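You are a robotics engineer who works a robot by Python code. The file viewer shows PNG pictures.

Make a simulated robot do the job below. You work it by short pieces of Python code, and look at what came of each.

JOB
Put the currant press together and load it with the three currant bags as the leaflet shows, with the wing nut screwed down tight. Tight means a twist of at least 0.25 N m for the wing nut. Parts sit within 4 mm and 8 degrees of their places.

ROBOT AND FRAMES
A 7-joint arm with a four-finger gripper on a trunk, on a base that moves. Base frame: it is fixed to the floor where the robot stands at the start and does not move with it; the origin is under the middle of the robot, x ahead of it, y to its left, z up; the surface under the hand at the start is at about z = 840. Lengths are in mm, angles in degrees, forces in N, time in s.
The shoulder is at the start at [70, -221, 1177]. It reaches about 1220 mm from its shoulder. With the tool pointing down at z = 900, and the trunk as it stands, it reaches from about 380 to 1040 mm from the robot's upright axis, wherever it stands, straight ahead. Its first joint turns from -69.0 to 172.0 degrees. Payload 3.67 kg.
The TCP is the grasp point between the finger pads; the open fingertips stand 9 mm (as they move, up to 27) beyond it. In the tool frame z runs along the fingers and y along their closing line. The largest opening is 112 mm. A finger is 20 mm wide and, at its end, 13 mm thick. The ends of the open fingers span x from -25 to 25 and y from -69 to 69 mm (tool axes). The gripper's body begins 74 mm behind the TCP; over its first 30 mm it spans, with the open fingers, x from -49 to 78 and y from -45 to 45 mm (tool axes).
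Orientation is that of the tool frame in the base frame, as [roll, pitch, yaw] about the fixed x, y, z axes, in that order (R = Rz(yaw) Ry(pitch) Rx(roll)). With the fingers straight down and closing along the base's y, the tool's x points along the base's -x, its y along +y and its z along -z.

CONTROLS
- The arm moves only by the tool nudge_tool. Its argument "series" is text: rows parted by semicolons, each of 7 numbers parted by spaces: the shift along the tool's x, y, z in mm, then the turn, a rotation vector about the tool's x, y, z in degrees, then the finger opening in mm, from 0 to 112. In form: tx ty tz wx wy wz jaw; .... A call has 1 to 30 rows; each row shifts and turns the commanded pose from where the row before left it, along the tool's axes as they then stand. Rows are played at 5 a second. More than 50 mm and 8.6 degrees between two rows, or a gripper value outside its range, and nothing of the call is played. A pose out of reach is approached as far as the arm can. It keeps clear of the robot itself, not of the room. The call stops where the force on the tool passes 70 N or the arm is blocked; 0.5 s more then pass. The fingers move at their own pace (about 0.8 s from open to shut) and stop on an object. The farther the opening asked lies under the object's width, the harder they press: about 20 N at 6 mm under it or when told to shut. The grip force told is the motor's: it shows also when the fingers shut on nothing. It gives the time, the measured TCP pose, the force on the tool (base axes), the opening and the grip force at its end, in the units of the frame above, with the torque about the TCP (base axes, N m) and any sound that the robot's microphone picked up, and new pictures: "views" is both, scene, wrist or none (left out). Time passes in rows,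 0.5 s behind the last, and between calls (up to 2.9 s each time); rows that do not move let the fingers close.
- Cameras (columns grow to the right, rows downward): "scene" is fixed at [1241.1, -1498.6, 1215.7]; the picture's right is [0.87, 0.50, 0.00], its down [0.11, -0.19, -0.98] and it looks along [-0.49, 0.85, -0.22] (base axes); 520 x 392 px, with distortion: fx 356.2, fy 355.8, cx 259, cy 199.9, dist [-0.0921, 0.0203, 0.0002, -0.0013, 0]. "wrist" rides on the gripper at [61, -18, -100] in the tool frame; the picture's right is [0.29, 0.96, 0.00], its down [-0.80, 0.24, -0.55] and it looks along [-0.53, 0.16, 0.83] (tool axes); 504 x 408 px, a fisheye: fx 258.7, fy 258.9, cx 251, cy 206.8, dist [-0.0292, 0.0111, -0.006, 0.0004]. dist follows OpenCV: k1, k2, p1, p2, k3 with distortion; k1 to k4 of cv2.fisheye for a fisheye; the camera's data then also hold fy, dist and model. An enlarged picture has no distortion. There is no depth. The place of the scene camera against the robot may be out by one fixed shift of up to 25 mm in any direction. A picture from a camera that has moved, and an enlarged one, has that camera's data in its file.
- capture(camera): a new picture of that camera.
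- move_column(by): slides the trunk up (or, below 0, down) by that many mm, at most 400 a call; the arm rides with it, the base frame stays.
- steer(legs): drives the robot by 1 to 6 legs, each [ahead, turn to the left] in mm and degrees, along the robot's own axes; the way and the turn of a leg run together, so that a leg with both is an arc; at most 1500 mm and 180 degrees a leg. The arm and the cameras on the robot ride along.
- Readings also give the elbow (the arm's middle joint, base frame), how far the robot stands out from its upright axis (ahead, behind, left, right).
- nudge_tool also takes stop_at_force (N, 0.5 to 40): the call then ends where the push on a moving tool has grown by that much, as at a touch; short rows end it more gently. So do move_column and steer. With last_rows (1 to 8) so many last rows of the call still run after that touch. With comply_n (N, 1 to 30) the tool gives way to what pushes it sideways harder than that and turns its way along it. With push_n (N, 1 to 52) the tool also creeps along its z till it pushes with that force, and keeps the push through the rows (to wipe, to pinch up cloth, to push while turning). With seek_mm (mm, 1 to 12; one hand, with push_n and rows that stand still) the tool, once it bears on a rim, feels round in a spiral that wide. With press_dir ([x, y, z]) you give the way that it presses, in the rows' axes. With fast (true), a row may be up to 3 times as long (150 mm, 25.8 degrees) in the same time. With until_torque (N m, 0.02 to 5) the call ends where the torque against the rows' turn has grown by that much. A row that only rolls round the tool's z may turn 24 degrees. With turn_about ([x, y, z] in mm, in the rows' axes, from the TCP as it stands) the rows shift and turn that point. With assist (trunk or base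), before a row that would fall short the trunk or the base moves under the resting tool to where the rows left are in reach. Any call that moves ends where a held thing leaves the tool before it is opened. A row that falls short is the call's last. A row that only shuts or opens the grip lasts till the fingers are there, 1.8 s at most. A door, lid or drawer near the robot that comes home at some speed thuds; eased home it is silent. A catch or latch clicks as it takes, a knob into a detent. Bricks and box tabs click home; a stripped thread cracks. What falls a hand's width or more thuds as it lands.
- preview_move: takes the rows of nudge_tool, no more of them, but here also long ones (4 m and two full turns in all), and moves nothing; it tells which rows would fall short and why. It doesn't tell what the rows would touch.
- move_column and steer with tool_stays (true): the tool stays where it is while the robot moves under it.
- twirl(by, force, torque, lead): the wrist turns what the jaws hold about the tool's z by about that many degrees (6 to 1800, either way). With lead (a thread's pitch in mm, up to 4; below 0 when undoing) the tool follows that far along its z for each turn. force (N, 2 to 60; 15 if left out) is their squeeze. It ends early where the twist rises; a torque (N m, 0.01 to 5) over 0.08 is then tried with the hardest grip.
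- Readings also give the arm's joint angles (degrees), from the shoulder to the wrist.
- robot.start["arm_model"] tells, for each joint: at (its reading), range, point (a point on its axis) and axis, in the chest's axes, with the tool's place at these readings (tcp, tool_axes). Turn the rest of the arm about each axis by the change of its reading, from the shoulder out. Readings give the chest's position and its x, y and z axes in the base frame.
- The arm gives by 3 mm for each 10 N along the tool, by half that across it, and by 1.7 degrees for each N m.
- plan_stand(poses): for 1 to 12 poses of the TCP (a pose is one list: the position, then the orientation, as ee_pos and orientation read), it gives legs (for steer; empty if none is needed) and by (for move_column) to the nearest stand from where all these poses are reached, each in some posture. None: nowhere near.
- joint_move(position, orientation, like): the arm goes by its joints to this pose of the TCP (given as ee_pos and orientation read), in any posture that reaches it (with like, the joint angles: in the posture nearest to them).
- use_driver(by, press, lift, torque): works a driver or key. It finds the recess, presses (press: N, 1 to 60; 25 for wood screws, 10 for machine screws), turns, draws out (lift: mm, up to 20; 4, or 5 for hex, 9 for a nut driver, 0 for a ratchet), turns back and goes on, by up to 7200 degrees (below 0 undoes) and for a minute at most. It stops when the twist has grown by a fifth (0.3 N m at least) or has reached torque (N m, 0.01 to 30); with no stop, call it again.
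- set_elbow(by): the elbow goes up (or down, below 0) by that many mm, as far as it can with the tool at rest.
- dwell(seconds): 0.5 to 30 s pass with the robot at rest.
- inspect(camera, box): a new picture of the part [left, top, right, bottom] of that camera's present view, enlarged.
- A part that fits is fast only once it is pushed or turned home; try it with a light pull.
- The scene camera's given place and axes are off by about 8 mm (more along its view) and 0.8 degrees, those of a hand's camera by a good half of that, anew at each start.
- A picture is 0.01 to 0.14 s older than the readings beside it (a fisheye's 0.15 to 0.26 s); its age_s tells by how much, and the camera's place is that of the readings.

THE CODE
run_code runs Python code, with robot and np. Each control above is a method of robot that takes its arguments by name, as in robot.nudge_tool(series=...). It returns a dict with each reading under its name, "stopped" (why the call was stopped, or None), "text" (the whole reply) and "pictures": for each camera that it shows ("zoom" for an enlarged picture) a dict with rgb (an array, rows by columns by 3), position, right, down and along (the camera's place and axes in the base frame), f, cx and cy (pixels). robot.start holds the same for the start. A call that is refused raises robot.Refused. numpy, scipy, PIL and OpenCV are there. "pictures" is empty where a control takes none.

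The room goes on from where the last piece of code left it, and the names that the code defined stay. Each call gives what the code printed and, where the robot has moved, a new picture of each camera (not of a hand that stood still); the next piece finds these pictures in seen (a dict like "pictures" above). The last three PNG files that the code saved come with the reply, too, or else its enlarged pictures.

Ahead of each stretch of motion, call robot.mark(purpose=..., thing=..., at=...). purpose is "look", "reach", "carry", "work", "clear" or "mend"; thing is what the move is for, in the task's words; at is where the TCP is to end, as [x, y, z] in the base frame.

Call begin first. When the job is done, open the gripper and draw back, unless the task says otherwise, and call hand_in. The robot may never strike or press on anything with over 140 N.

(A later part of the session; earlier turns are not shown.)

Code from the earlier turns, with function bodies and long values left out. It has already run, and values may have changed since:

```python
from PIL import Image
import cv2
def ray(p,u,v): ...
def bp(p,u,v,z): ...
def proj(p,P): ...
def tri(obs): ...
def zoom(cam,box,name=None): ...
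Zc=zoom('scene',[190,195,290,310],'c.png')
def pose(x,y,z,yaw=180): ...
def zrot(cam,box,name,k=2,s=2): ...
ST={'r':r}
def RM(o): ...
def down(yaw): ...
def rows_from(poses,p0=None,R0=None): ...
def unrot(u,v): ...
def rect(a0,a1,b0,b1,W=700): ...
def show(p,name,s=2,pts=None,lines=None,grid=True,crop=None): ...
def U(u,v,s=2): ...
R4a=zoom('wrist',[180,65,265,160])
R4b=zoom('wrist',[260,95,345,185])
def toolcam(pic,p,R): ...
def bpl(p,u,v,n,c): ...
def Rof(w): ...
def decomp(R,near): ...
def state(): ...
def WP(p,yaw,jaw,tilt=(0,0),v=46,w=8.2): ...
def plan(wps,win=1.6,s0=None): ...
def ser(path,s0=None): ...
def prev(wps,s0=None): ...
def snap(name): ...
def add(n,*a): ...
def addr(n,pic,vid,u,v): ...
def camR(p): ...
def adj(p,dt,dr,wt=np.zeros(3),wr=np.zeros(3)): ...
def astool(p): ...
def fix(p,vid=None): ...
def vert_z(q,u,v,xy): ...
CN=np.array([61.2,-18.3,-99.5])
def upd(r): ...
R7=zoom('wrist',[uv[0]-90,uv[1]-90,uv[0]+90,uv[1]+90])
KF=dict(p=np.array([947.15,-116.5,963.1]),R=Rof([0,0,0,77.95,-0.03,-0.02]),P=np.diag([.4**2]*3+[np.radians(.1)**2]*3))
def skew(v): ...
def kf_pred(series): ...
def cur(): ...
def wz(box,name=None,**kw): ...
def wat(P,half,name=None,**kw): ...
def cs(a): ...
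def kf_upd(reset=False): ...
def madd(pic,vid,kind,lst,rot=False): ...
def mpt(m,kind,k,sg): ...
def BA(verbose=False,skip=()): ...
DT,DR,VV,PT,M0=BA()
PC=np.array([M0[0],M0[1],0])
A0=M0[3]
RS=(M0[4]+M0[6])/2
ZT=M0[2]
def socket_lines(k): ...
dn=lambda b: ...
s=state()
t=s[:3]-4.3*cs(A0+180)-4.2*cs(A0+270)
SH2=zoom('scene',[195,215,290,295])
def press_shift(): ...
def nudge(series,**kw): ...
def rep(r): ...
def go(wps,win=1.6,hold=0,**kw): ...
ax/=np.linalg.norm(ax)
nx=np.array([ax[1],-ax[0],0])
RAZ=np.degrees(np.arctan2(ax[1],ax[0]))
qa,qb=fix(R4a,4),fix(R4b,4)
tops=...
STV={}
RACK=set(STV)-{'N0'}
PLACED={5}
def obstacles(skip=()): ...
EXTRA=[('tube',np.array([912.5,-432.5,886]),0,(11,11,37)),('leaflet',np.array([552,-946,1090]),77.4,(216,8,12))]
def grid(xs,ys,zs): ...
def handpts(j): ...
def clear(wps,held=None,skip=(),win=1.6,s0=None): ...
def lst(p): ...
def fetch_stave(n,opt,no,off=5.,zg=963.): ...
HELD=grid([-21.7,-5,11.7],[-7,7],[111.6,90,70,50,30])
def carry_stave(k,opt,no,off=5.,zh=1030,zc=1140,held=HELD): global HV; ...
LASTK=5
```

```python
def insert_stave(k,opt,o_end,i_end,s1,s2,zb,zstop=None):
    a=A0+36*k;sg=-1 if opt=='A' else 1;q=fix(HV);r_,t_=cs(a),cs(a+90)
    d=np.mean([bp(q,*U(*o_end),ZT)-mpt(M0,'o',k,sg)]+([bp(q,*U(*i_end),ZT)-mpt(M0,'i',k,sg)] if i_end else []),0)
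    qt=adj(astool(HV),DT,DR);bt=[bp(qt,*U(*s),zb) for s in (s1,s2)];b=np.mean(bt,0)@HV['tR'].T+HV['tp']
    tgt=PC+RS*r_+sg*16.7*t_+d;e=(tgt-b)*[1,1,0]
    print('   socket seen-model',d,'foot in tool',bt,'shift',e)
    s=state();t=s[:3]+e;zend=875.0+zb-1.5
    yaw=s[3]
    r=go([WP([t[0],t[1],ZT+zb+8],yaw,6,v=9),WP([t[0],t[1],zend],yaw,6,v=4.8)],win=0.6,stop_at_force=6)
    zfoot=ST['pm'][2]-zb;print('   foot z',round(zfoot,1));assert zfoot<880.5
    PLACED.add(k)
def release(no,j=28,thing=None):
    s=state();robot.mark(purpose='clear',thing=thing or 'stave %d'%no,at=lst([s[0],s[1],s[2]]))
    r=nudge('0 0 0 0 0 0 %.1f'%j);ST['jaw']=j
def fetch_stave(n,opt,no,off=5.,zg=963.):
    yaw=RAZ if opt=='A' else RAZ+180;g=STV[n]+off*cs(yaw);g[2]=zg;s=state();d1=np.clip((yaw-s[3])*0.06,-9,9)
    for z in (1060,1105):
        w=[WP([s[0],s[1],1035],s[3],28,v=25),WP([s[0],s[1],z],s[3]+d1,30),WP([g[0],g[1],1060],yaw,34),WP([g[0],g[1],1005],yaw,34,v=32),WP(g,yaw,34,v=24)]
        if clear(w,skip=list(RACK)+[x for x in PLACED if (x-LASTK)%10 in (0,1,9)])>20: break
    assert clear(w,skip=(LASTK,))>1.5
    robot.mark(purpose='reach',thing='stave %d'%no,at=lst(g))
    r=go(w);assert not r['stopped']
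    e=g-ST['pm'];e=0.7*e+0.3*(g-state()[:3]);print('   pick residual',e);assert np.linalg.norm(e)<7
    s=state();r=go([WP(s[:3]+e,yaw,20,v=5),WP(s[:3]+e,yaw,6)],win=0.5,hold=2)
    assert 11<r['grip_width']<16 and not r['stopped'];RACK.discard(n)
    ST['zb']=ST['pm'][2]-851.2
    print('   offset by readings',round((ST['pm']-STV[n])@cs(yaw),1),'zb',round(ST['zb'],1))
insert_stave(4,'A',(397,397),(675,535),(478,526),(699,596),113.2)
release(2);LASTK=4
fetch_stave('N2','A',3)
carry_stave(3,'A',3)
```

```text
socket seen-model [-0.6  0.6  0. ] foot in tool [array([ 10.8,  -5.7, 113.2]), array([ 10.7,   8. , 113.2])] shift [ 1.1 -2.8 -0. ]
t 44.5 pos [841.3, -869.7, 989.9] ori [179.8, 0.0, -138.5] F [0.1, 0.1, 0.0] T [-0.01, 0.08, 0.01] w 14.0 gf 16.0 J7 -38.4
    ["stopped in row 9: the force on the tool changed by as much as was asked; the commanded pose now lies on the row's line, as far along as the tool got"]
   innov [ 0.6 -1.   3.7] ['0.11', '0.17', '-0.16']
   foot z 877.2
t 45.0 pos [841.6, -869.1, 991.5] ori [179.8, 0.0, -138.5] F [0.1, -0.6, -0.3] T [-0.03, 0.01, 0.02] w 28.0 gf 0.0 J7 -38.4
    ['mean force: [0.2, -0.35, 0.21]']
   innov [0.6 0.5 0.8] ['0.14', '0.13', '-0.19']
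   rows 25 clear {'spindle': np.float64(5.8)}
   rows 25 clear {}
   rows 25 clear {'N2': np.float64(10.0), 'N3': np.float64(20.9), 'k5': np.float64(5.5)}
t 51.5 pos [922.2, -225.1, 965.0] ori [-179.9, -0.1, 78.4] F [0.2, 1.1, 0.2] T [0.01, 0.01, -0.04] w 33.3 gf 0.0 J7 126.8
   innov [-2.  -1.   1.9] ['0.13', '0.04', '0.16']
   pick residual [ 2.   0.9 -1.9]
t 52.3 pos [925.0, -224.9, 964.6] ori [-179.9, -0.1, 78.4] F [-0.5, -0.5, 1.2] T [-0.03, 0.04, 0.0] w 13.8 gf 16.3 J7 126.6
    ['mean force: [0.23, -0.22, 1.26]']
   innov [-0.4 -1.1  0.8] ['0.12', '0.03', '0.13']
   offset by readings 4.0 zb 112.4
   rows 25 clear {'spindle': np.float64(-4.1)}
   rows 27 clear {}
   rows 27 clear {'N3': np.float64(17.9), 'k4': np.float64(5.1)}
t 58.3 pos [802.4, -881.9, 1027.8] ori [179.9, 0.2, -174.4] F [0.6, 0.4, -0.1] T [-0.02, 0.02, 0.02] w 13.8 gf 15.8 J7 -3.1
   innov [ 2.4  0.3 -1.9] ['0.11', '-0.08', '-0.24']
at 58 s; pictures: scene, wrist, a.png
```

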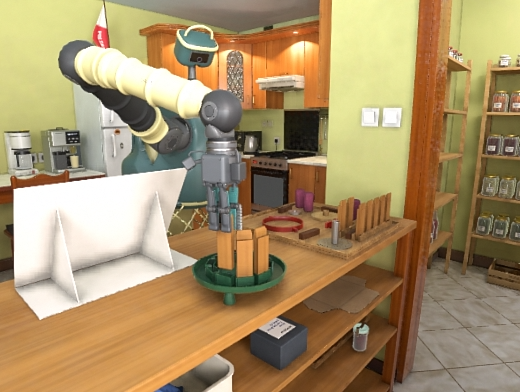

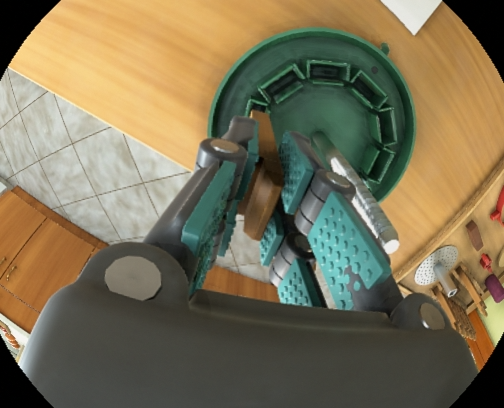

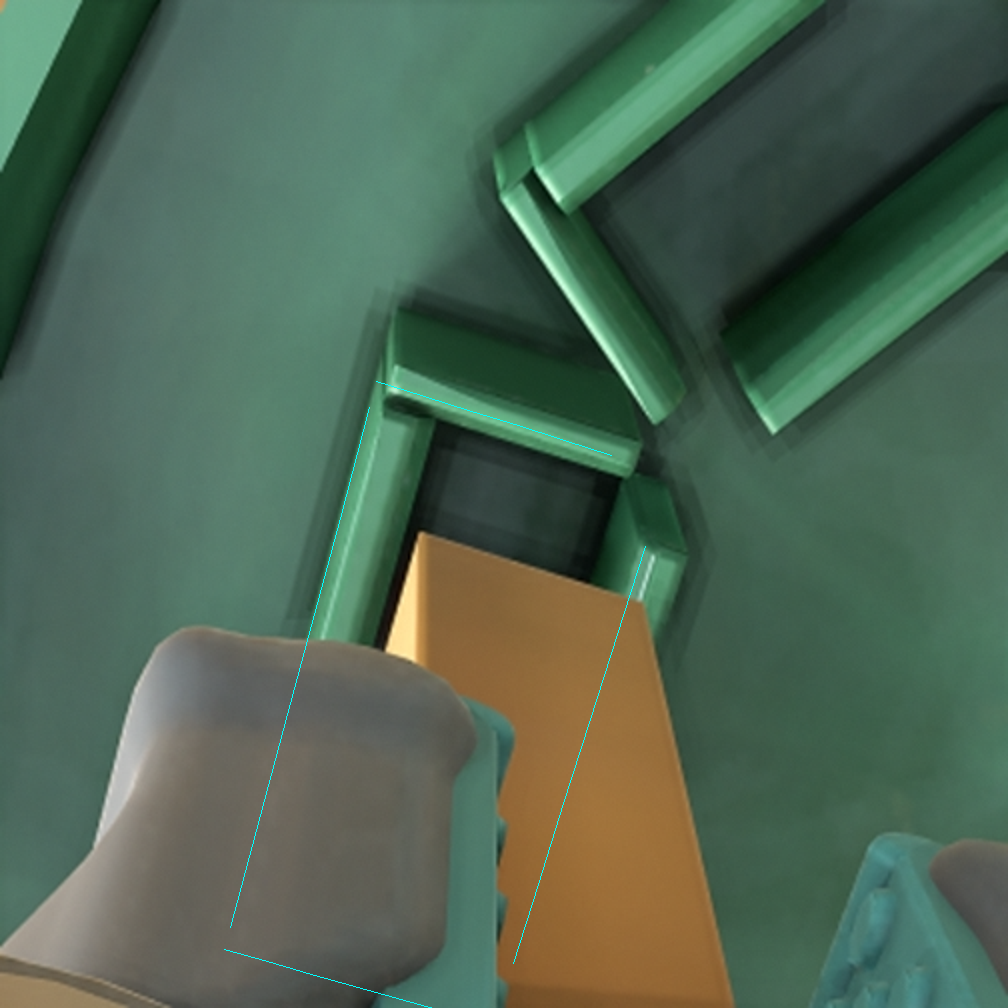

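```python
def fetch_stave(n,opt,no,off=5.,zg=962.):
    yaw=RAZ if opt=='A' else RAZ+180;g=STV[n]+off*cs(yaw);g[2]=zg;s=state();d1=np.clip((yaw-s[3])*0.06,-9,9)
    for z in (1070,1110):
        w=[WP([s[0],s[1],1045],s[3],28,v=28),WP([s[0],s[1],z],s[3]+d1,30),WP([g[0],g[1],1060],yaw,34),WP([g[0],g[1],1005],yaw,34,v=32),WP(g,yaw,34,v=24)]
        if clear(w,skip=list(RACK)+[x for x in PLACED if (x-LASTK)%10 in (0,1,9)])>20: break
    assert clear(w,skip=(LASTK,))>1.0
    robot.mark(purpose='reach',thing='stave %d'%no,at=lst(g))
    r=go(w);assert not r['stopped']
    e=g-ST['pm'];e=0.7*e+0.3*(g-state()[:3]);e[2]=0;print('   pick residual',e);assert np.linalg.norm(e)<7
    s=state();r=go([WP(s[:3]+e,yaw,20,v=5),WP(s[:3]+e,yaw,6)],win=0.5,hold=2)
    assert 6<r['grip_width']<16 and not r['stopped'];RACK.discard(n)
    ST['zb']=ST['pm'][2]-851.2
    print('   offset by readings',round((ST['pm']-STV[n])@cs(yaw),1),'zb',round(ST['zb'],1))
insert_stave(3,'A',(384,410),(661,551),(421,532),(642,602),112.8)
release(3);LASTK=3
fetch_stave('N3','A',4)
carry_stave(2,'A',4)
```

```text
socket seen-model [-0.1  1.   0. ] foot in tool [array([ 12.4,  -6.1, 112.8]), array([ 12.4,   7.7, 112.8])] shift [-1.6 -0.3 -0. ]
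t 60.7 pos [800.1, -884.4, 991.4] ori [179.8, 0.2, -174.4] F [0.3, -0.5, 0.2] T [0.01, 0.01, 0.0] w 13.8 gf 16.1 J7 -2.9
    ["stopped in row 8: the force on the tool changed by as much as was asked; the commanded pose now lies on the row's line, as far along as the tool got"]
   innov [-0.9 -1.1  4.8] ['0.25', '-0.11', '-0.22']
   foot z 878.3
t 62.1 pos [801.0, -882.3, 990.7] ori [179.8, 0.2, -174.4] F [0.2, 0.3, -0.3] T [0.0, 0.0, -0.02] w 27.4 gf 0.1 J7 -2.8
    ['mean force: [0.19, -0.25, 0.0]']
   innov [ 0.3  1.4 -0.3] ['0.23', '-0.09', '-0.20']
   rows 21 clear {'spindle': np.float64(1.8)}
   rows 22 clear {}
   rows 22 clear {'F3': np.float64(24.8), 'N4': np.float64(20.9), 'N3': np.float64(10.0), 'k4': np.float64(5.9)}
t 67.0 pos [913.3, -278.1, 959.1] ori [180.0, 0.2, 78.1] F [0.1, -0.5, -0.6] T [0.03, -0.02, 0.0] w 33.4 gf 0.0 J7 127.9
   innov [-0.2 -0.4 -2.7] ['-0.18', '0.04', '-0.14']
   pick residual [0.2 0.4 0. ]
t 67.9 pos [913.2, -277.8, 960.0] ori [180.0, 0.2, 78.1] F [-0.2, 0.1, 0.7] T [-0.02, 0.01, 0.02] w 14.2 gf 15.9 J7 127.9
    ['mean force: [-0.02, -0.11, 0.04]']
   innov [0.1 0.2 0.3] ['-0.14', '0.06', '-0.13']
   offset by readings 5.2 zb 108.9
   rows 24 clear {'spindle': np.float64(-4.8)}
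   rows 26 clear {}
   rows 26 clear {'N4': np.float64(18.2), 'k3': np.float64(5.1)}
t 73.5 pos [758.0, -868.9, 1031.4] ori [-179.9, 0.0, 150.0] F [-0.2, -0.6, -0.4] T [0.02, -0.02, -0.01] w 14.2 gf 15.7 J7 34.2
   innov [-1.   1.   1.3] ['-0.02', '0.14', '0.22']
at 74 s; pictures: scene, wrist, a.png
```

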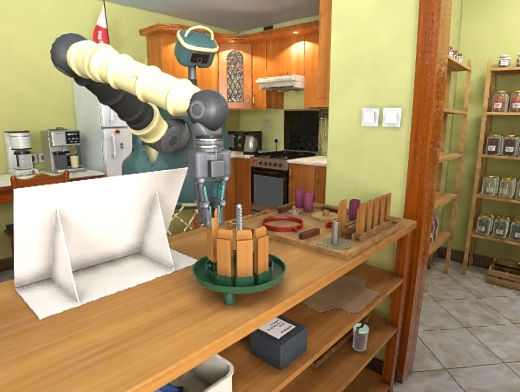

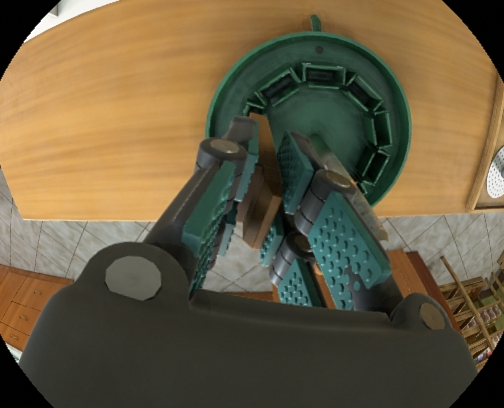

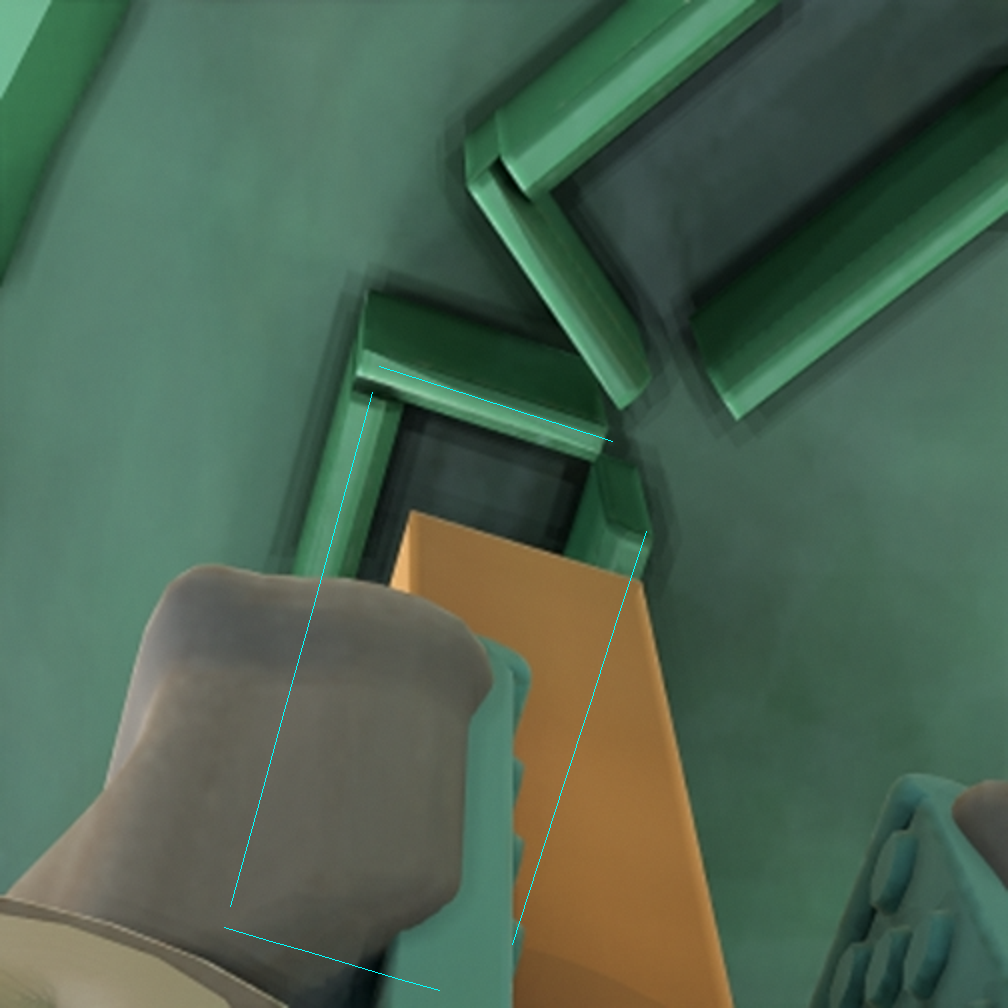

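```python
insert_stave(2,'A',(355,396),(626,540),(412,511),(642,581),108.8)
release(4);LASTK=2
fetch_stave('N4','A',5)
carry_stave(1,'A',5)
```

```text
socket seen-model [ 0.1 -1.3  0. ] foot in tool [array([ 10.6,  -7. , 108.8]), array([ 10.7,   7. , 108.8])] shift [ 0.3 -1.4 -0. ]
t 76.2 pos [758.3, -870.9, 987.4] ori [179.9, 0.0, 150.0] F [0.2, 0.1, 0.2] T [0.03, -0.01, -0.03] w 14.2 gf 16.5 J7 34.5
    ["stopped in row 9: the force on the tool changed by as much as was asked; the commanded pose now lies on the row's line, as far along as the tool got"]
   innov [-0.1  0.3  5.2] ['0.15', '0.05', '0.23']
   foot z 878.7
t 76.8 pos [758.7, -872.1, 986.8] ori [179.8, -0.1, 150.0] F [-0.5, 0.4, -0.5] T [0.0, 0.0, 0.01] w 27.6 gf 0.0 J7 34.4
    ['mean force: [-0.22, 0.27, 0.11]']
   innov [ 0.9 -1.1 -0.3] ['0.23', '0.09', '0.20']
   rows 20 clear {'spindle': np.float64(2.0)}
   rows 21 clear {}
   rows 21 clear {'F4': np.float64(24.8), 'N4': np.float64(10.0), 'k3': np.float64(5.1)}
t 81.6 pos [903.7, -330.2, 959.8] ori [179.9, 0.2, 78.4] F [1.0, -0.2, -0.3] T [0.01, 0.03, -0.01] w 33.0 gf 0.0 J7 129.4
   innov [ 0.7  1.  -1.9] ['-0.16', '-0.09', '0.13']
   pick residual [-0.6 -0.9  0. ]
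t 82.3 pos [900.4, -331.6, 960.9] ori [179.8, 0.1, 78.3] F [1.0, -0.5, 0.1] T [-0.03, -0.09, -0.01] w 14.3 gf 14.1 J7 129.4
    ['mean force: [0.53, -0.07, 0.51]']
   innov [-0.9 -0.3  0.8] ['-0.12', '-0.21', '0.04']
   offset by readings 4.4 zb 110.1
   rows 22 clear {}
   rows 22 clear {'k2': np.float64(5.1)}
t 87.0 pos [734.3, -837.1, 1030.2] ori [-180.0, 0.0, 113.8] F [0.9, 0.9, -0.4] T [-0.01, 0.01, -0.01] w 14.3 gf 14.3 J7 70.5
   innov [ 1.6 -1.   0.1] ['0.03', '0.11', '0.01']
at 87 s; pictures: scene, wrist, a.png
```

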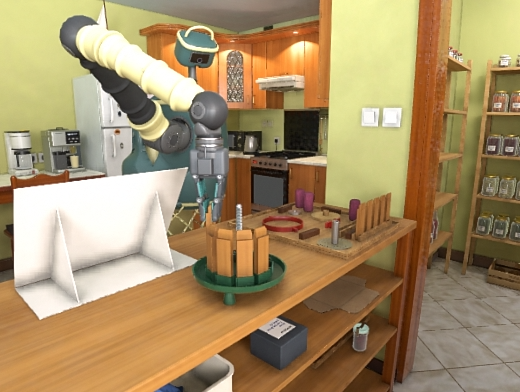

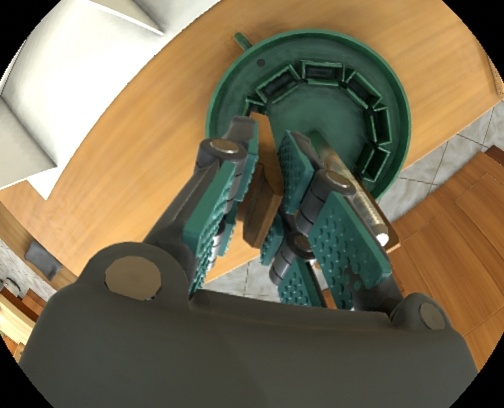

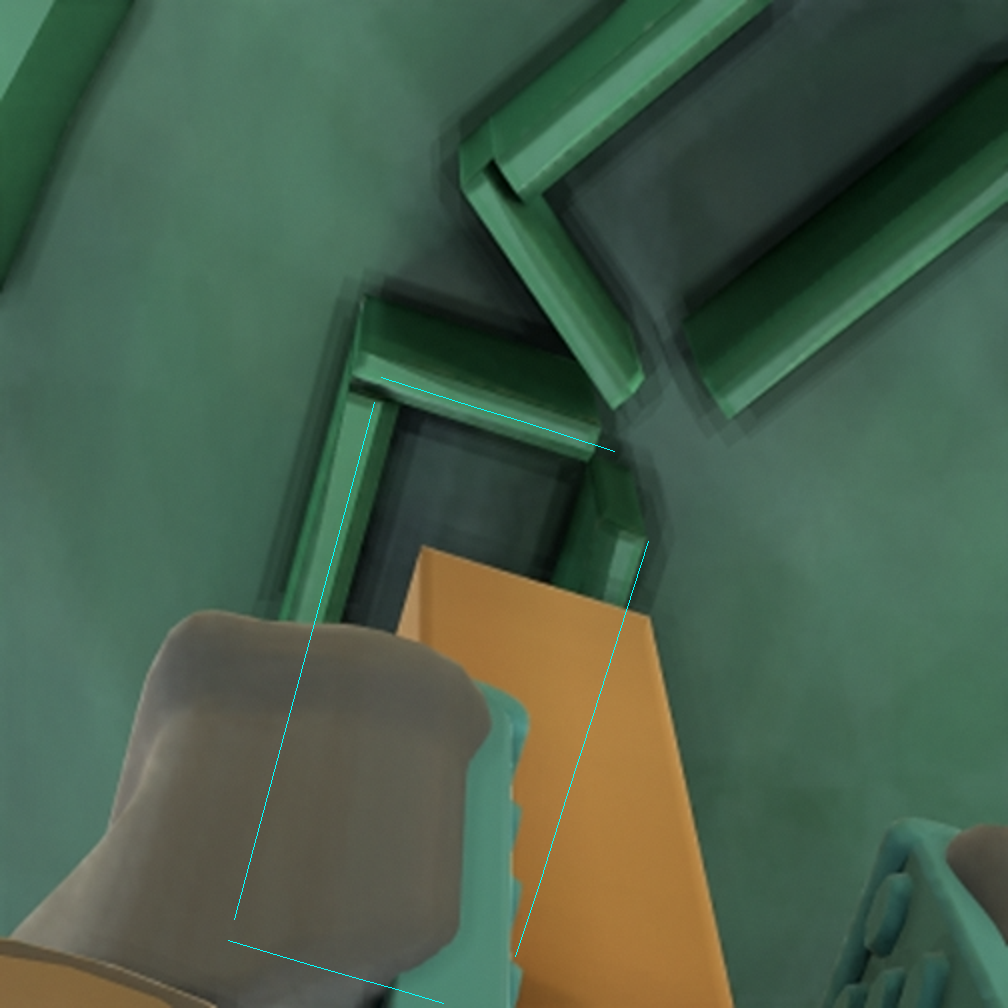

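```python
insert_stave(1,'A',(349,395),(621,538),(424,546),(650,617),109.7)
release(5);LASTK=1
fetch_stave('F0','A',6)
carry_stave(0,'A',6)
```

```text
socket seen-model [-1.5 -0.8  0. ] foot in tool [array([ 11.3,  -6.5, 109.7]), array([ 11.2,   7.5, 109.7])] shift [-3.2  0.1 -0. ]
t 89.7 pos [730.4, -836.5, 987.8] ori [179.9, 0.1, 113.7] F [0.9, -0.4, -0.8] T [-0.02, -0.12, 0.02] w 14.3 gf 14.5 J7 71.6
    ["stopped in row 9: the force on the tool changed by as much as was asked; the commanded pose now lies on the row's line, as far along as the tool got"]
   innov [-0.4  0.4  4.9] ['-0.04', '-0.16', '-0.10']
   foot z 878.4
t 90.3 pos [730.0, -836.3, 988.0] ori [179.9, 0.0, 113.7] F [0.2, -0.7, -0.3] T [0.02, -0.01, 0.04] w 28.8 gf 0.0 J7 71.6
    ['mean force: [0.3, -0.14, 0.16]']
   innov [-0.5  0.3  0.2] ['0.03', '-0.12', '-0.10']
   rows 24 clear {'spindle': np.float64(8.2)}
   rows 25 clear {}
   rows 25 clear {'F1': np.float64(20.9), 'F0': np.float64(10.0), 'k2': np.float64(4.9)}
t 96.3 pos [1016.5, -128.9, 959.8] ori [179.9, 0.0, 78.2] F [0.5, 0.5, 0.2] T [-0.02, 0.04, 0.02] w 33.7 gf 0.0 J7 132.4
   innov [ 0.5  1.  -1.8] ['-0.01', '-0.10', '-0.07']
   pick residual [-0.5 -0.9  0. ]
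t 96.9 pos [1015.6, -128.9, 959.9] ori [179.9, 0.0, 78.2] F [0.7, 0.4, 1.3] T [-0.01, 0.02, -0.02] w 14.2 gf 17.0 J7 132.4
    ['mean force: [0.08, 0.05, 0.74]']
   innov [-0.1  1.2 -0.6] ['0.03', '-0.11', '-0.04']
   offset by readings 6.0 zb 108.7
   rows 26 clear {}
   rows 26 clear {'F1': np.float64(18.5), 'k1': np.float64(5.1)}
t 102.6 pos [731.3, -796.4, 1030.7] ori [-179.9, 0.0, 77.8] F [-0.1, -0.1, -0.7] T [0.0, 0.03, 0.03] w 14.2 gf 17.4 J7 104.8
   innov [-0.9 -2.4  0.8] ['0.06', '0.07', '0.00']
at 103 s; pictures: scene, wrist, a.png
```

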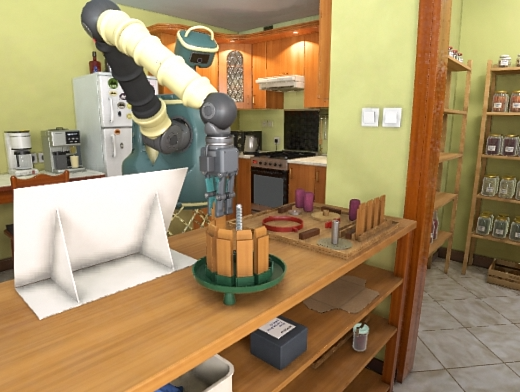

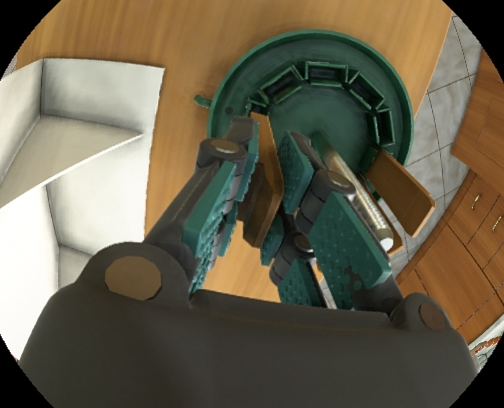

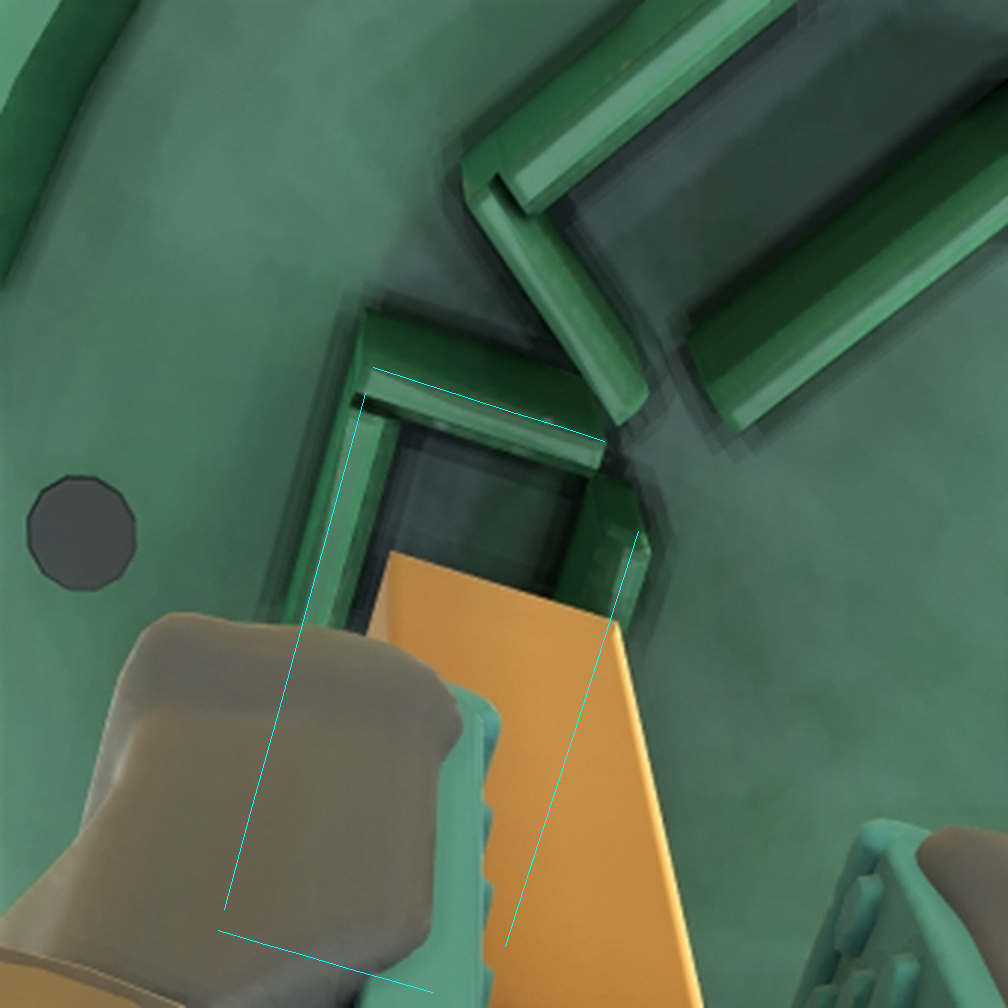

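```python
insert_stave(0,'A',(352,410),(626,551),(392,550),(618,621),108.9)
release(6);LASTK=0
fetch_stave('F4','B',7)
carry_stave(6,'B',7)
```

```text
socket seen-model [-0.8 -1.2  0. ] foot in tool [array([ 11.2,  -6.6, 108.9]), array([ 11.2,   7.3, 108.9])] shift [-0.1  1.3 -0. ]
t 105.2 pos [730.0, -793.9, 987.1] ori [180.0, -0.1, 77.8] F [0.0, -1.0, -0.3] T [-0.02, -0.02, 0.0] w 14.2 gf 16.5 J7 106.2
    ["stopped in row 9: the force on the tool changed by as much as was asked; the commanded pose now lies on the row's line, as far along as the tool got"]
   innov [-0.4  0.5  4.9] ['0.11', '-0.04', '0.01']
   foot z 878.3
t 105.7 pos [729.7, -793.7, 987.6] ori [180.0, -0.1, 77.8] F [-0.6, 0.2, 0.5] T [0.03, -0.01, 0.0] w 27.5 gf 0.1 J7 106.2
    ['mean force: [-0.29, -0.01, 0.09]']
   innov [-0.4  0.4  0.5] ['0.11', '-0.04', '0.02']
   rows 29 clear {'spindle': np.float64(22.9)}
   rows 29 clear {'F3': np.float64(20.9), 'F4': np.float64(10.0), 'k1': np.float64(4.7), 'spindle': np.float64(22.9)}
t 112.0 pos [969.3, -354.3, 961.1] ori [179.8, 0.1, -101.9] F [0.0, 0.3, 0.2] T [-0.01, 0.03, -0.03] w 33.5 gf 0.1 J7 -36.8
   innov [ 1.1  0.7 -0.9] ['0.01', '0.20', '-0.12']
   pick residual [-1.  -0.6  0. ]
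t 112.6 pos [967.0, -355.9, 962.0] ori [179.9, 0.1, -101.9] F [0.2, -0.7, 0.3] T [-0.01, -0.05, 0.08] w 14.0 gf 14.8 J7 -36.7
    ['mean force: [0.59, -0.1, -0.64]']
   innov [-0.9 -0.4  1.1] ['0.12', '0.11', '-0.22']
   offset by readings 5.8 zb 111.3
   rows 26 clear {}
   rows 26 clear {'F3': np.float64(18.7), 'k5': np.float64(5.1)}
t 118.3 pos [860.0, -780.5, 1030.3] ori [-180.0, -0.1, 113.7] F [0.6, 0.7, 0.3] T [0.0, 0.01, -0.03] w 14.0 gf 14.9 J7 70.9
   innov [-0.3 -0.1  0.2] ['0.13', '0.02', '-0.08']
at 118 s; pictures: scene, wrist, a.png
```

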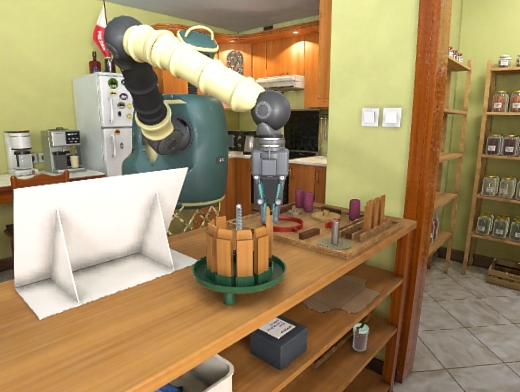

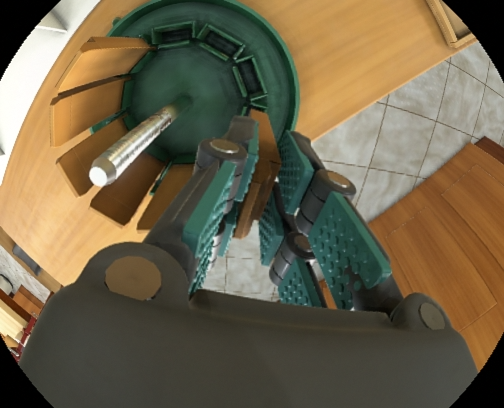

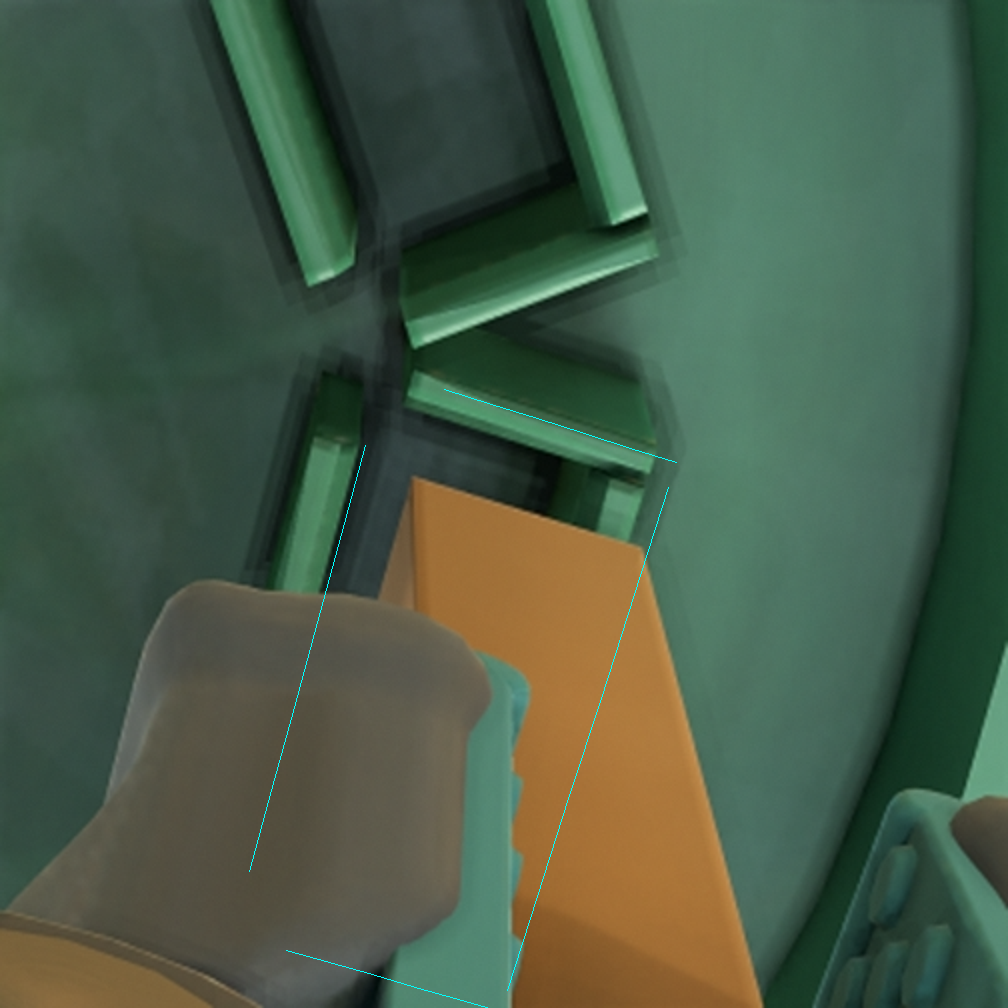

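```python
def raw(z):
    z=dict(z);z['position']=ST['pm']+ST['Rm']@CN;z['tp']=ST['pm'];return z
K7=raw(wat(PC+[0,0,1040],25));K7b=raw(HV);K7c=raw(wz([140,5,285,115]))
madd(K7b,9,'o',[(6,1,641,487),(7,-1,643,212)]);madd(K7b,9,'i',[(6,1,334,440),(7,-1,322,280)])
insert_stave(6,'B',(641,487),(334,440),(413,477),(641,547),111.0)
release(7);LASTK=6
fetch_stave('F3','B',8)
carry_stave(7,'B',8)
K8=raw(wat(PC+[0,0,1040],25));K8b=raw(HV)
Image.fromarray(np.hstack([K7['rgb'],K8['rgb']])).save('b.png')
```

```text
socket seen-model [-1.6 -1.1  0. ] foot in tool [array([ 12.8,  -7.6, 111. ]), array([ 12.9,   6.4, 111. ])] shift [-0.3 -2.1 -0. ]
t 120.9 pos [858.4, -782.0, 988.0] ori [179.9, 0.0, 113.7] F [0.7, -0.6, -0.9] T [0.01, -0.01, 0.04] w 14.0 gf 14.9 J7 71.3
    ["stopped in row 9: the force on the tool changed by as much as was asked; the commanded pose now lies on the row's line, as far along as the tool got"]
   innov [-1.4  0.1  4. ] ['0.09', '-0.06', '-0.09']
   foot z 877.5
t 121.4 pos [858.2, -781.9, 988.3] ori [179.9, -0.1, 113.7] F [0.0, -0.1, -0.8] T [0.0, -0.03, -0.05] w 27.4 gf 0.0 J7 71.3
    ['mean force: [0.1, -0.02, -0.21]']
   innov [-0.7  0.2  0.3] ['0.14', '-0.03', '-0.07']
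   rows 25 clear {'spindle': np.float64(22.0)}
   rows 25 clear {'F3': np.float64(10.0), 'F2': np.float64(20.9), 'k5': np.float64(7.2), 'spindle': np.float64(22.0)}
t 126.8 pos [979.2, -302.1, 961.0] ori [-179.9, 0.1, -101.9] F [0.4, -0.1, -0.9] T [0.02, 0.0, 0.0] w 32.8 gf 0.1 J7 -34.8
   innov [-0.4 -0.5 -0.5] ['0.01', '-0.04', '-0.18']
   pick residual [0.4 0.5 0. ]
t 127.7 pos [978.9, -301.1, 960.4] ori [-179.9, 0.1, -101.9] F [0.6, 0.2, -0.9] T [0.06, -0.01, -0.01] w 13.9 gf 15.5 J7 -34.8
    ['mean force: [-0.21, 0.48, 0.09]']
   innov [ 0.2  0.1 -1.2] ['-0.02', '-0.10', '-0.17']
   offset by readings 4.8 zb 109.2
   rows 22 clear {}
   rows 22 clear {'F2': np.float64(18.1), 'k6': np.float64(5.1)}
t 132.6 pos [831.1, -750.5, 1029.7] ori [-179.9, 0.2, 149.7] F [0.3, 1.3, -1.1] T [0.01, 0.01, -0.02] w 13.9 gf 15.5 J7 43.9
   innov [ 2.1 -0.6  0. ] ['-0.15', '-0.07', '-0.07']
at 133 s; pictures: scene, wrist, a.png, b.png
```

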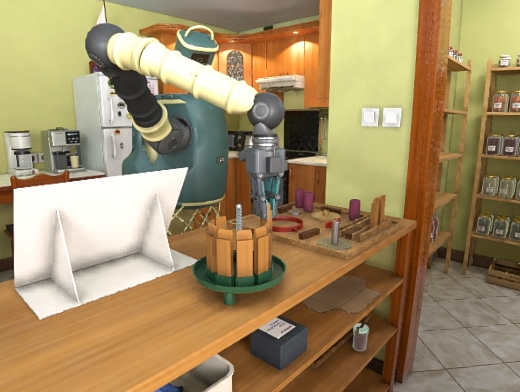

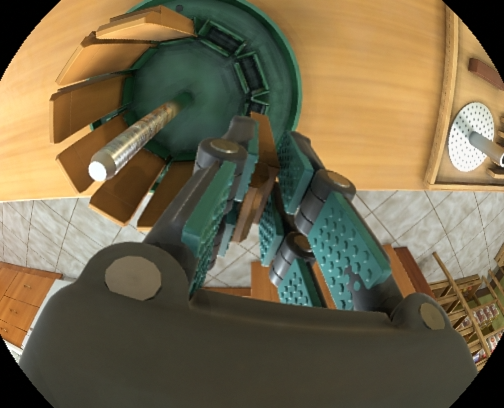

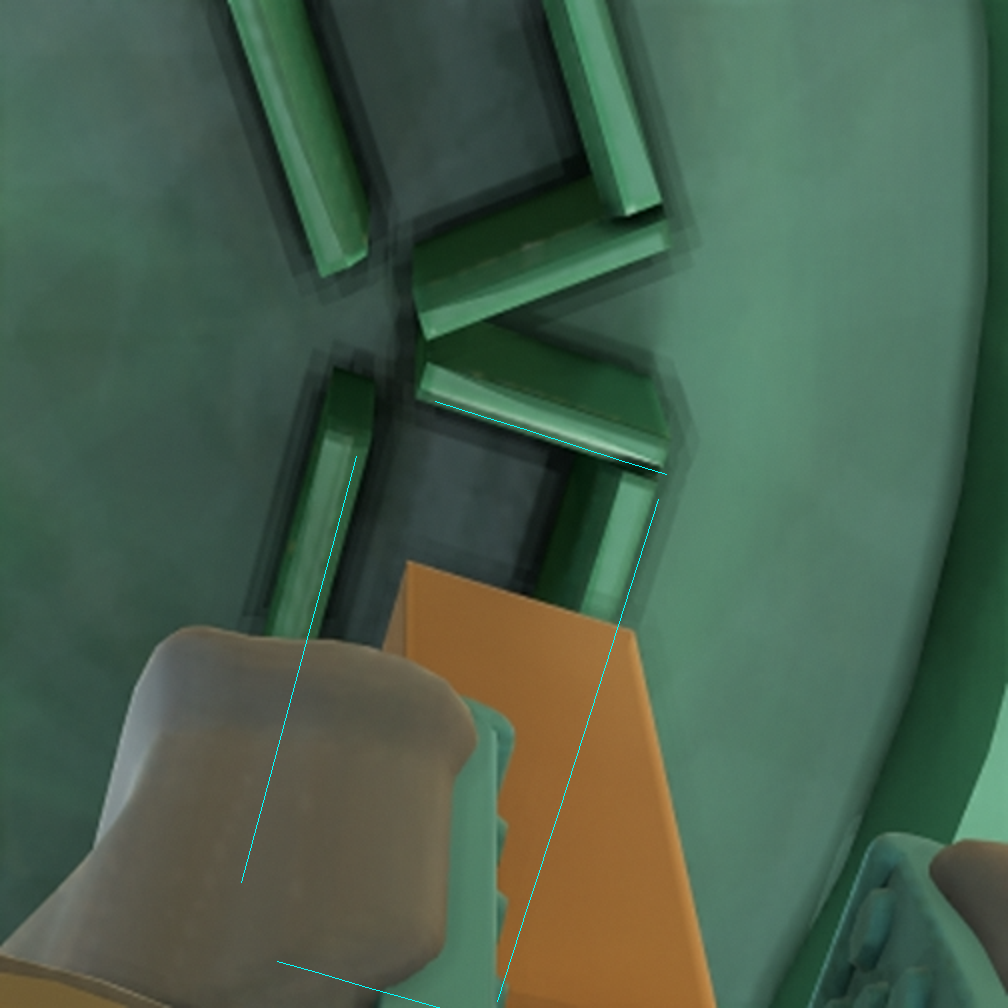

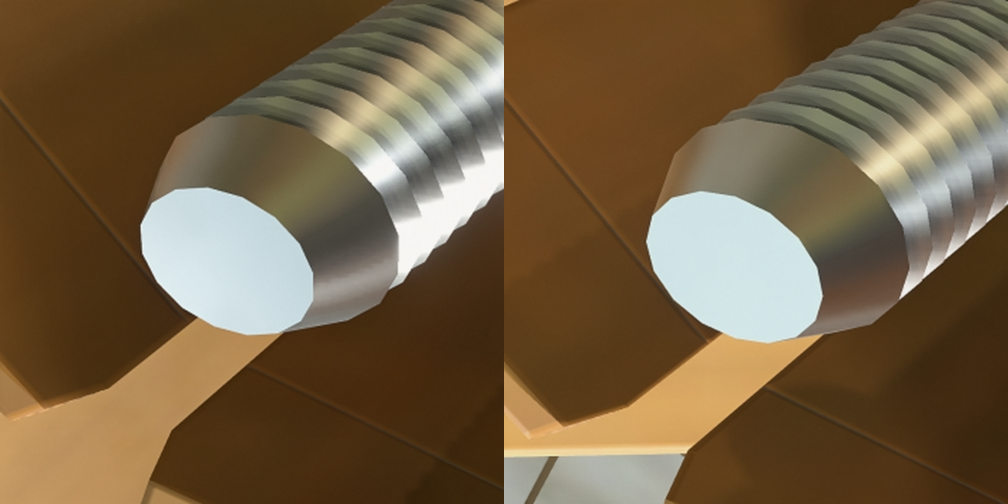

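```python
madd(K8b,10,'o',[(7,1,655,481),(8,-1,658,204)]);madd(K8b,10,'i',[(7,1,346,433),(8,-1,335,272)])
madd(K7,9,'top',[(0,0,455,522)]);madd(K8,10,'top',[(0,0,461,535)])
insert_stave(7,'B',(655,481),(346,433),(408,561),(635,631),109.4)
release(8);LASTK=7
fetch_stave('F2','B',9)
carry_stave(8,'B',9)
K9=raw(wat(PC+[0,0,1040],25));K9b=raw(HV);K9c=raw(wz([150,0,270,100]))
Image.fromarray(np.hstack([K9['rgb'],K9c['rgb']])).save('b.png')
```

```text
socket seen-model [-1.4 -0.2  0. ] foot in tool [array([ 11.3,  -6.6, 109.4]), array([ 11.4,   7.4, 109.4])] shift [-3.6  0.4 -0. ]
t 135.2 pos [826.8, -751.1, 987.1] ori [-180.0, 0.2, 149.7] F [-0.1, 0.9, -0.2] T [-0.04, -0.07, -0.03] w 13.9 gf 15.8 J7 44.9
    ["stopped in row 9: the force on the tool changed by as much as was asked; the commanded pose now lies on the row's line, as far along as the tool got"]
   innov [-0.6 -1.   4.6] ['-0.08', '-0.19', '-0.11']
   foot z 878.1
t 136.0 pos [827.2, -750.9, 987.0] ori [-180.0, 0.2, 149.7] F [0.4, -0.8, -1.5] T [0.01, -0.01, -0.01] w 28.5 gf 0.1 J7 44.8
    ['mean force: [-0.03, -0.24, 0.2]']
   innov [ 0.2 -0.1 -0. ] ['-0.06', '-0.16', '-0.11']
   rows 21 clear {'spindle': np.float64(22.6)}
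   rows 21 clear {'F1': np.float64(20.9), 'F2': np.float64(10.0), 'k6': np.float64(8.3), 'spindle': np.float64(22.6)}
t 140.5 pos [990.8, -246.0, 961.2] ori [180.0, -0.3, -101.9] F [-1.1, -0.6, -0.2] T [0.01, 0.03, 0.02] w 33.6 gf 0.1 J7 -33.2
   innov [ 0.1  2.1 -0.3] ['-0.24', '0.02', '-0.19']
   pick residual [-0.1 -1.9  0. ]
t 141.6 pos [991.2, -248.5, 961.9] ori [-179.9, -0.1, -101.5] F [-0.1, 0.8, 3.2] T [0.06, 0.04, 0.0] w 13.8 gf 16.4 J7 -33.9
    ['mean force: [-0.09, 0.61, 0.77]']
   innov [-0.   0.3  0.8] ['-0.18', '-0.01', '0.23']
   offset by readings 5.1 zb 111.3
   rows 22 clear {}
   rows 22 clear {'F1': np.float64(18.5), 'k7': np.float64(5.1)}
t 147.1 pos [788.6, -743.3, 1028.7] ori [-180.0, 0.0, -174.4] F [-0.8, 1.0, -0.5] T [-0.02, 0.01, -0.01] w 13.8 gf 15.8 J7 14.3
   innov [ 1.4  0.1 -0.6] ['0.01', '0.03', '-0.14']
at 147 s; pictures: scene, wrist, a.png, b.png
```

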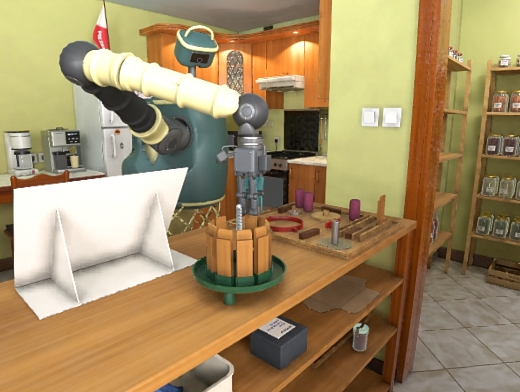

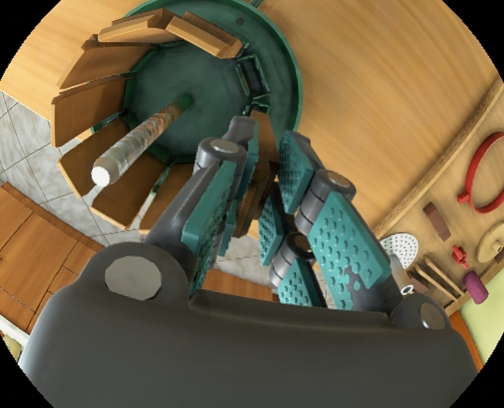

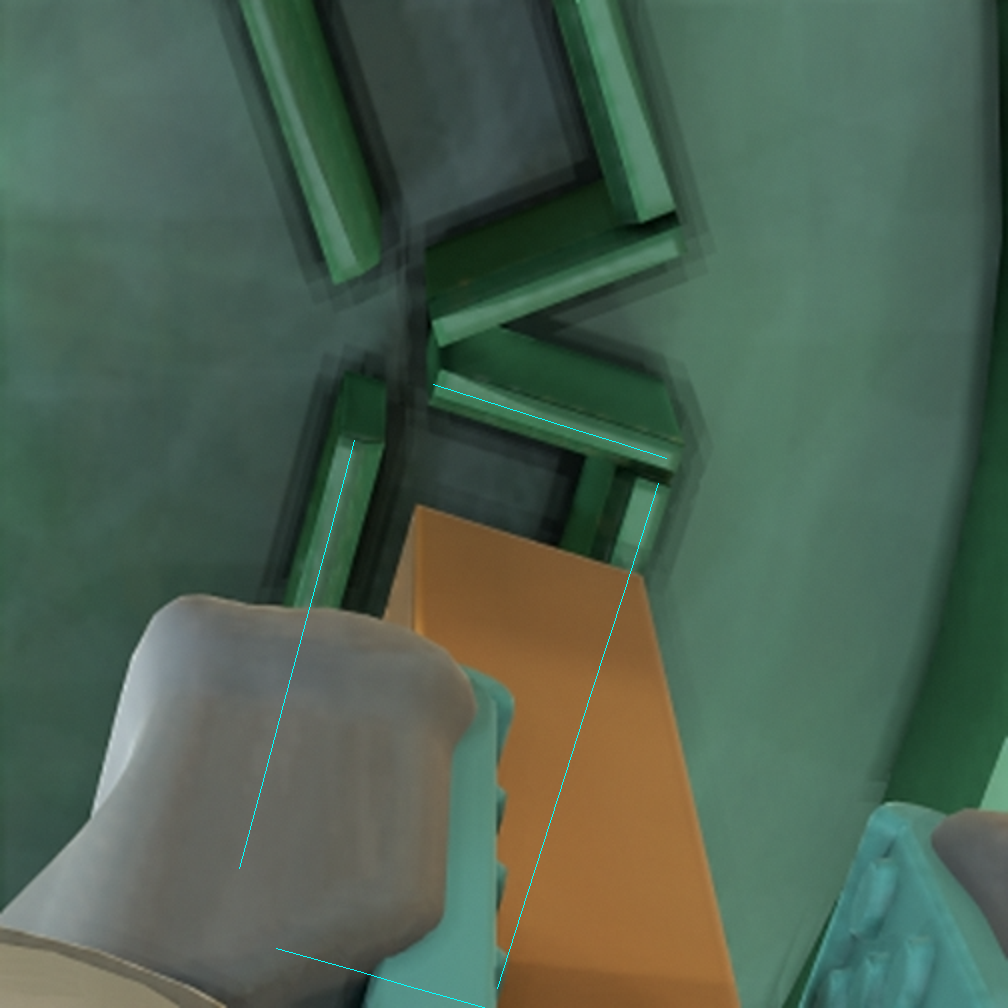

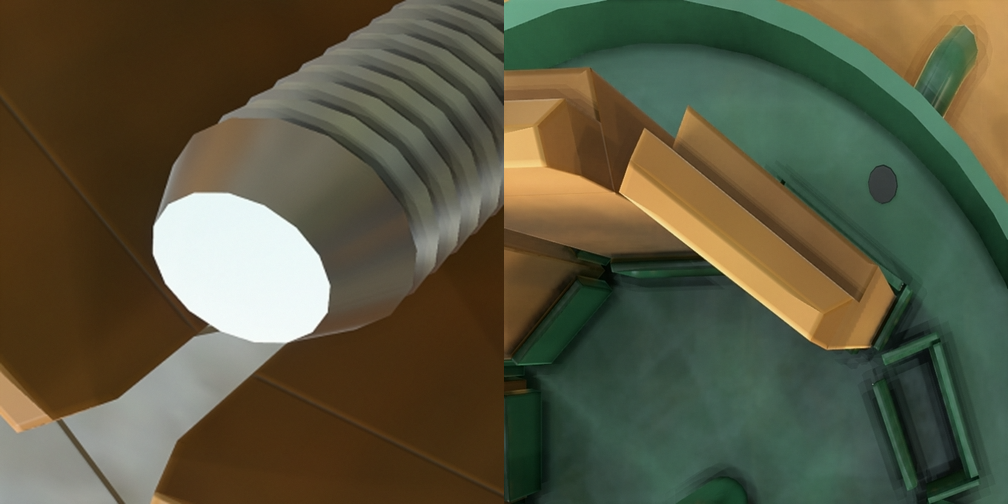

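```python
madd(K9b,11,'o',[(8,1,667,488),(9,-1,671,211)]);madd(K9b,11,'i',[(8,1,358,441),(9,-1,346,279)]);madd(K9,11,'top',[(0,0,482,535)])
print('tip at jaw 14',bpl(adj(astool(R7),DT,DR),*U(668,210),[0,1,0],7))
insert_stave(8,'B',(667,488),(358,441),(416,506),(643,576),111.0)
release(9);LASTK=8
g=STV['F1']+2.85*nx;g[2]=986.3;s=state();yaw=RAZ
w=[WP([s[0],s[1],1045],s[3],28,v=28),WP([s[0],s[1],1070],s[3]-6,30),WP([g[0],g[1],1065],yaw,30),WP([g[0],g[1],1020],yaw,30,v=32),WP(g,yaw,30,v=22)]
assert clear(w,skip=(8,))>1
robot.mark(purpose='reach',thing='stave 10',at=lst(g))
r=go(w);e=g-ST['pm'];e=0.7*e+0.3*(g-state()[:3]);print(e)
Z=wat(STV['F1']-[0,0,15],60,'a.png')
```

```text
tip at jaw 14 [25.   7.  24.7]
   socket seen-model [-0.   0.4  0. ] foot in tool [array([ 12.4,  -6.4, 111. ]), array([ 12.5,   7.6, 111. ])] shift [-0.3 -0.2 -0. ]
t 149.7 pos [785.8, -744.9, 989.7] ori [-180.0, 0.1, -174.4] F [-0.1, 0.0, -0.6] T [-0.02, -0.03, 0.04] w 13.8 gf 16.0 J7 15.0
    ["stopped in row 9: the force on the tool changed by as much as was asked; the commanded pose now lies on the row's line, as far along as the tool got"]
   innov [-1.7 -1.   4.8] ['0.04', '-0.04', '-0.19']
   foot z 878.3
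t 150.6 pos [785.8, -744.4, 988.4] ori [179.9, 0.1, -174.4] F [-0.9, 0.2, -0.1] T [0.02, -0.01, -0.02] w 28.5 gf 0.0 J7 14.9
    ['mean force: [-0.06, -0.06, -0.33]']
   innov [-0.1  0.3 -0.6] ['0.08', '-0.08', '-0.13']
   rows 20 clear {'F1': np.float64(5.1), 'k0': np.float64(24.9), 'k7': np.float64(6.8)}
t 155.7 pos [1004.4, -190.2, 986.7] ori [179.9, 0.0, 78.3] F [-0.1, -0.5, -0.9] T [0.0, 0.03, 0.03] w 30.1 gf 0.0 J7 132.9
   innov [-1.4 -0.8  0.4] ['0.05', '-0.11', '0.08']
[ 1.3  0.7 -0.4]
at 156 s; pictures: scene, wrist, a.png
```

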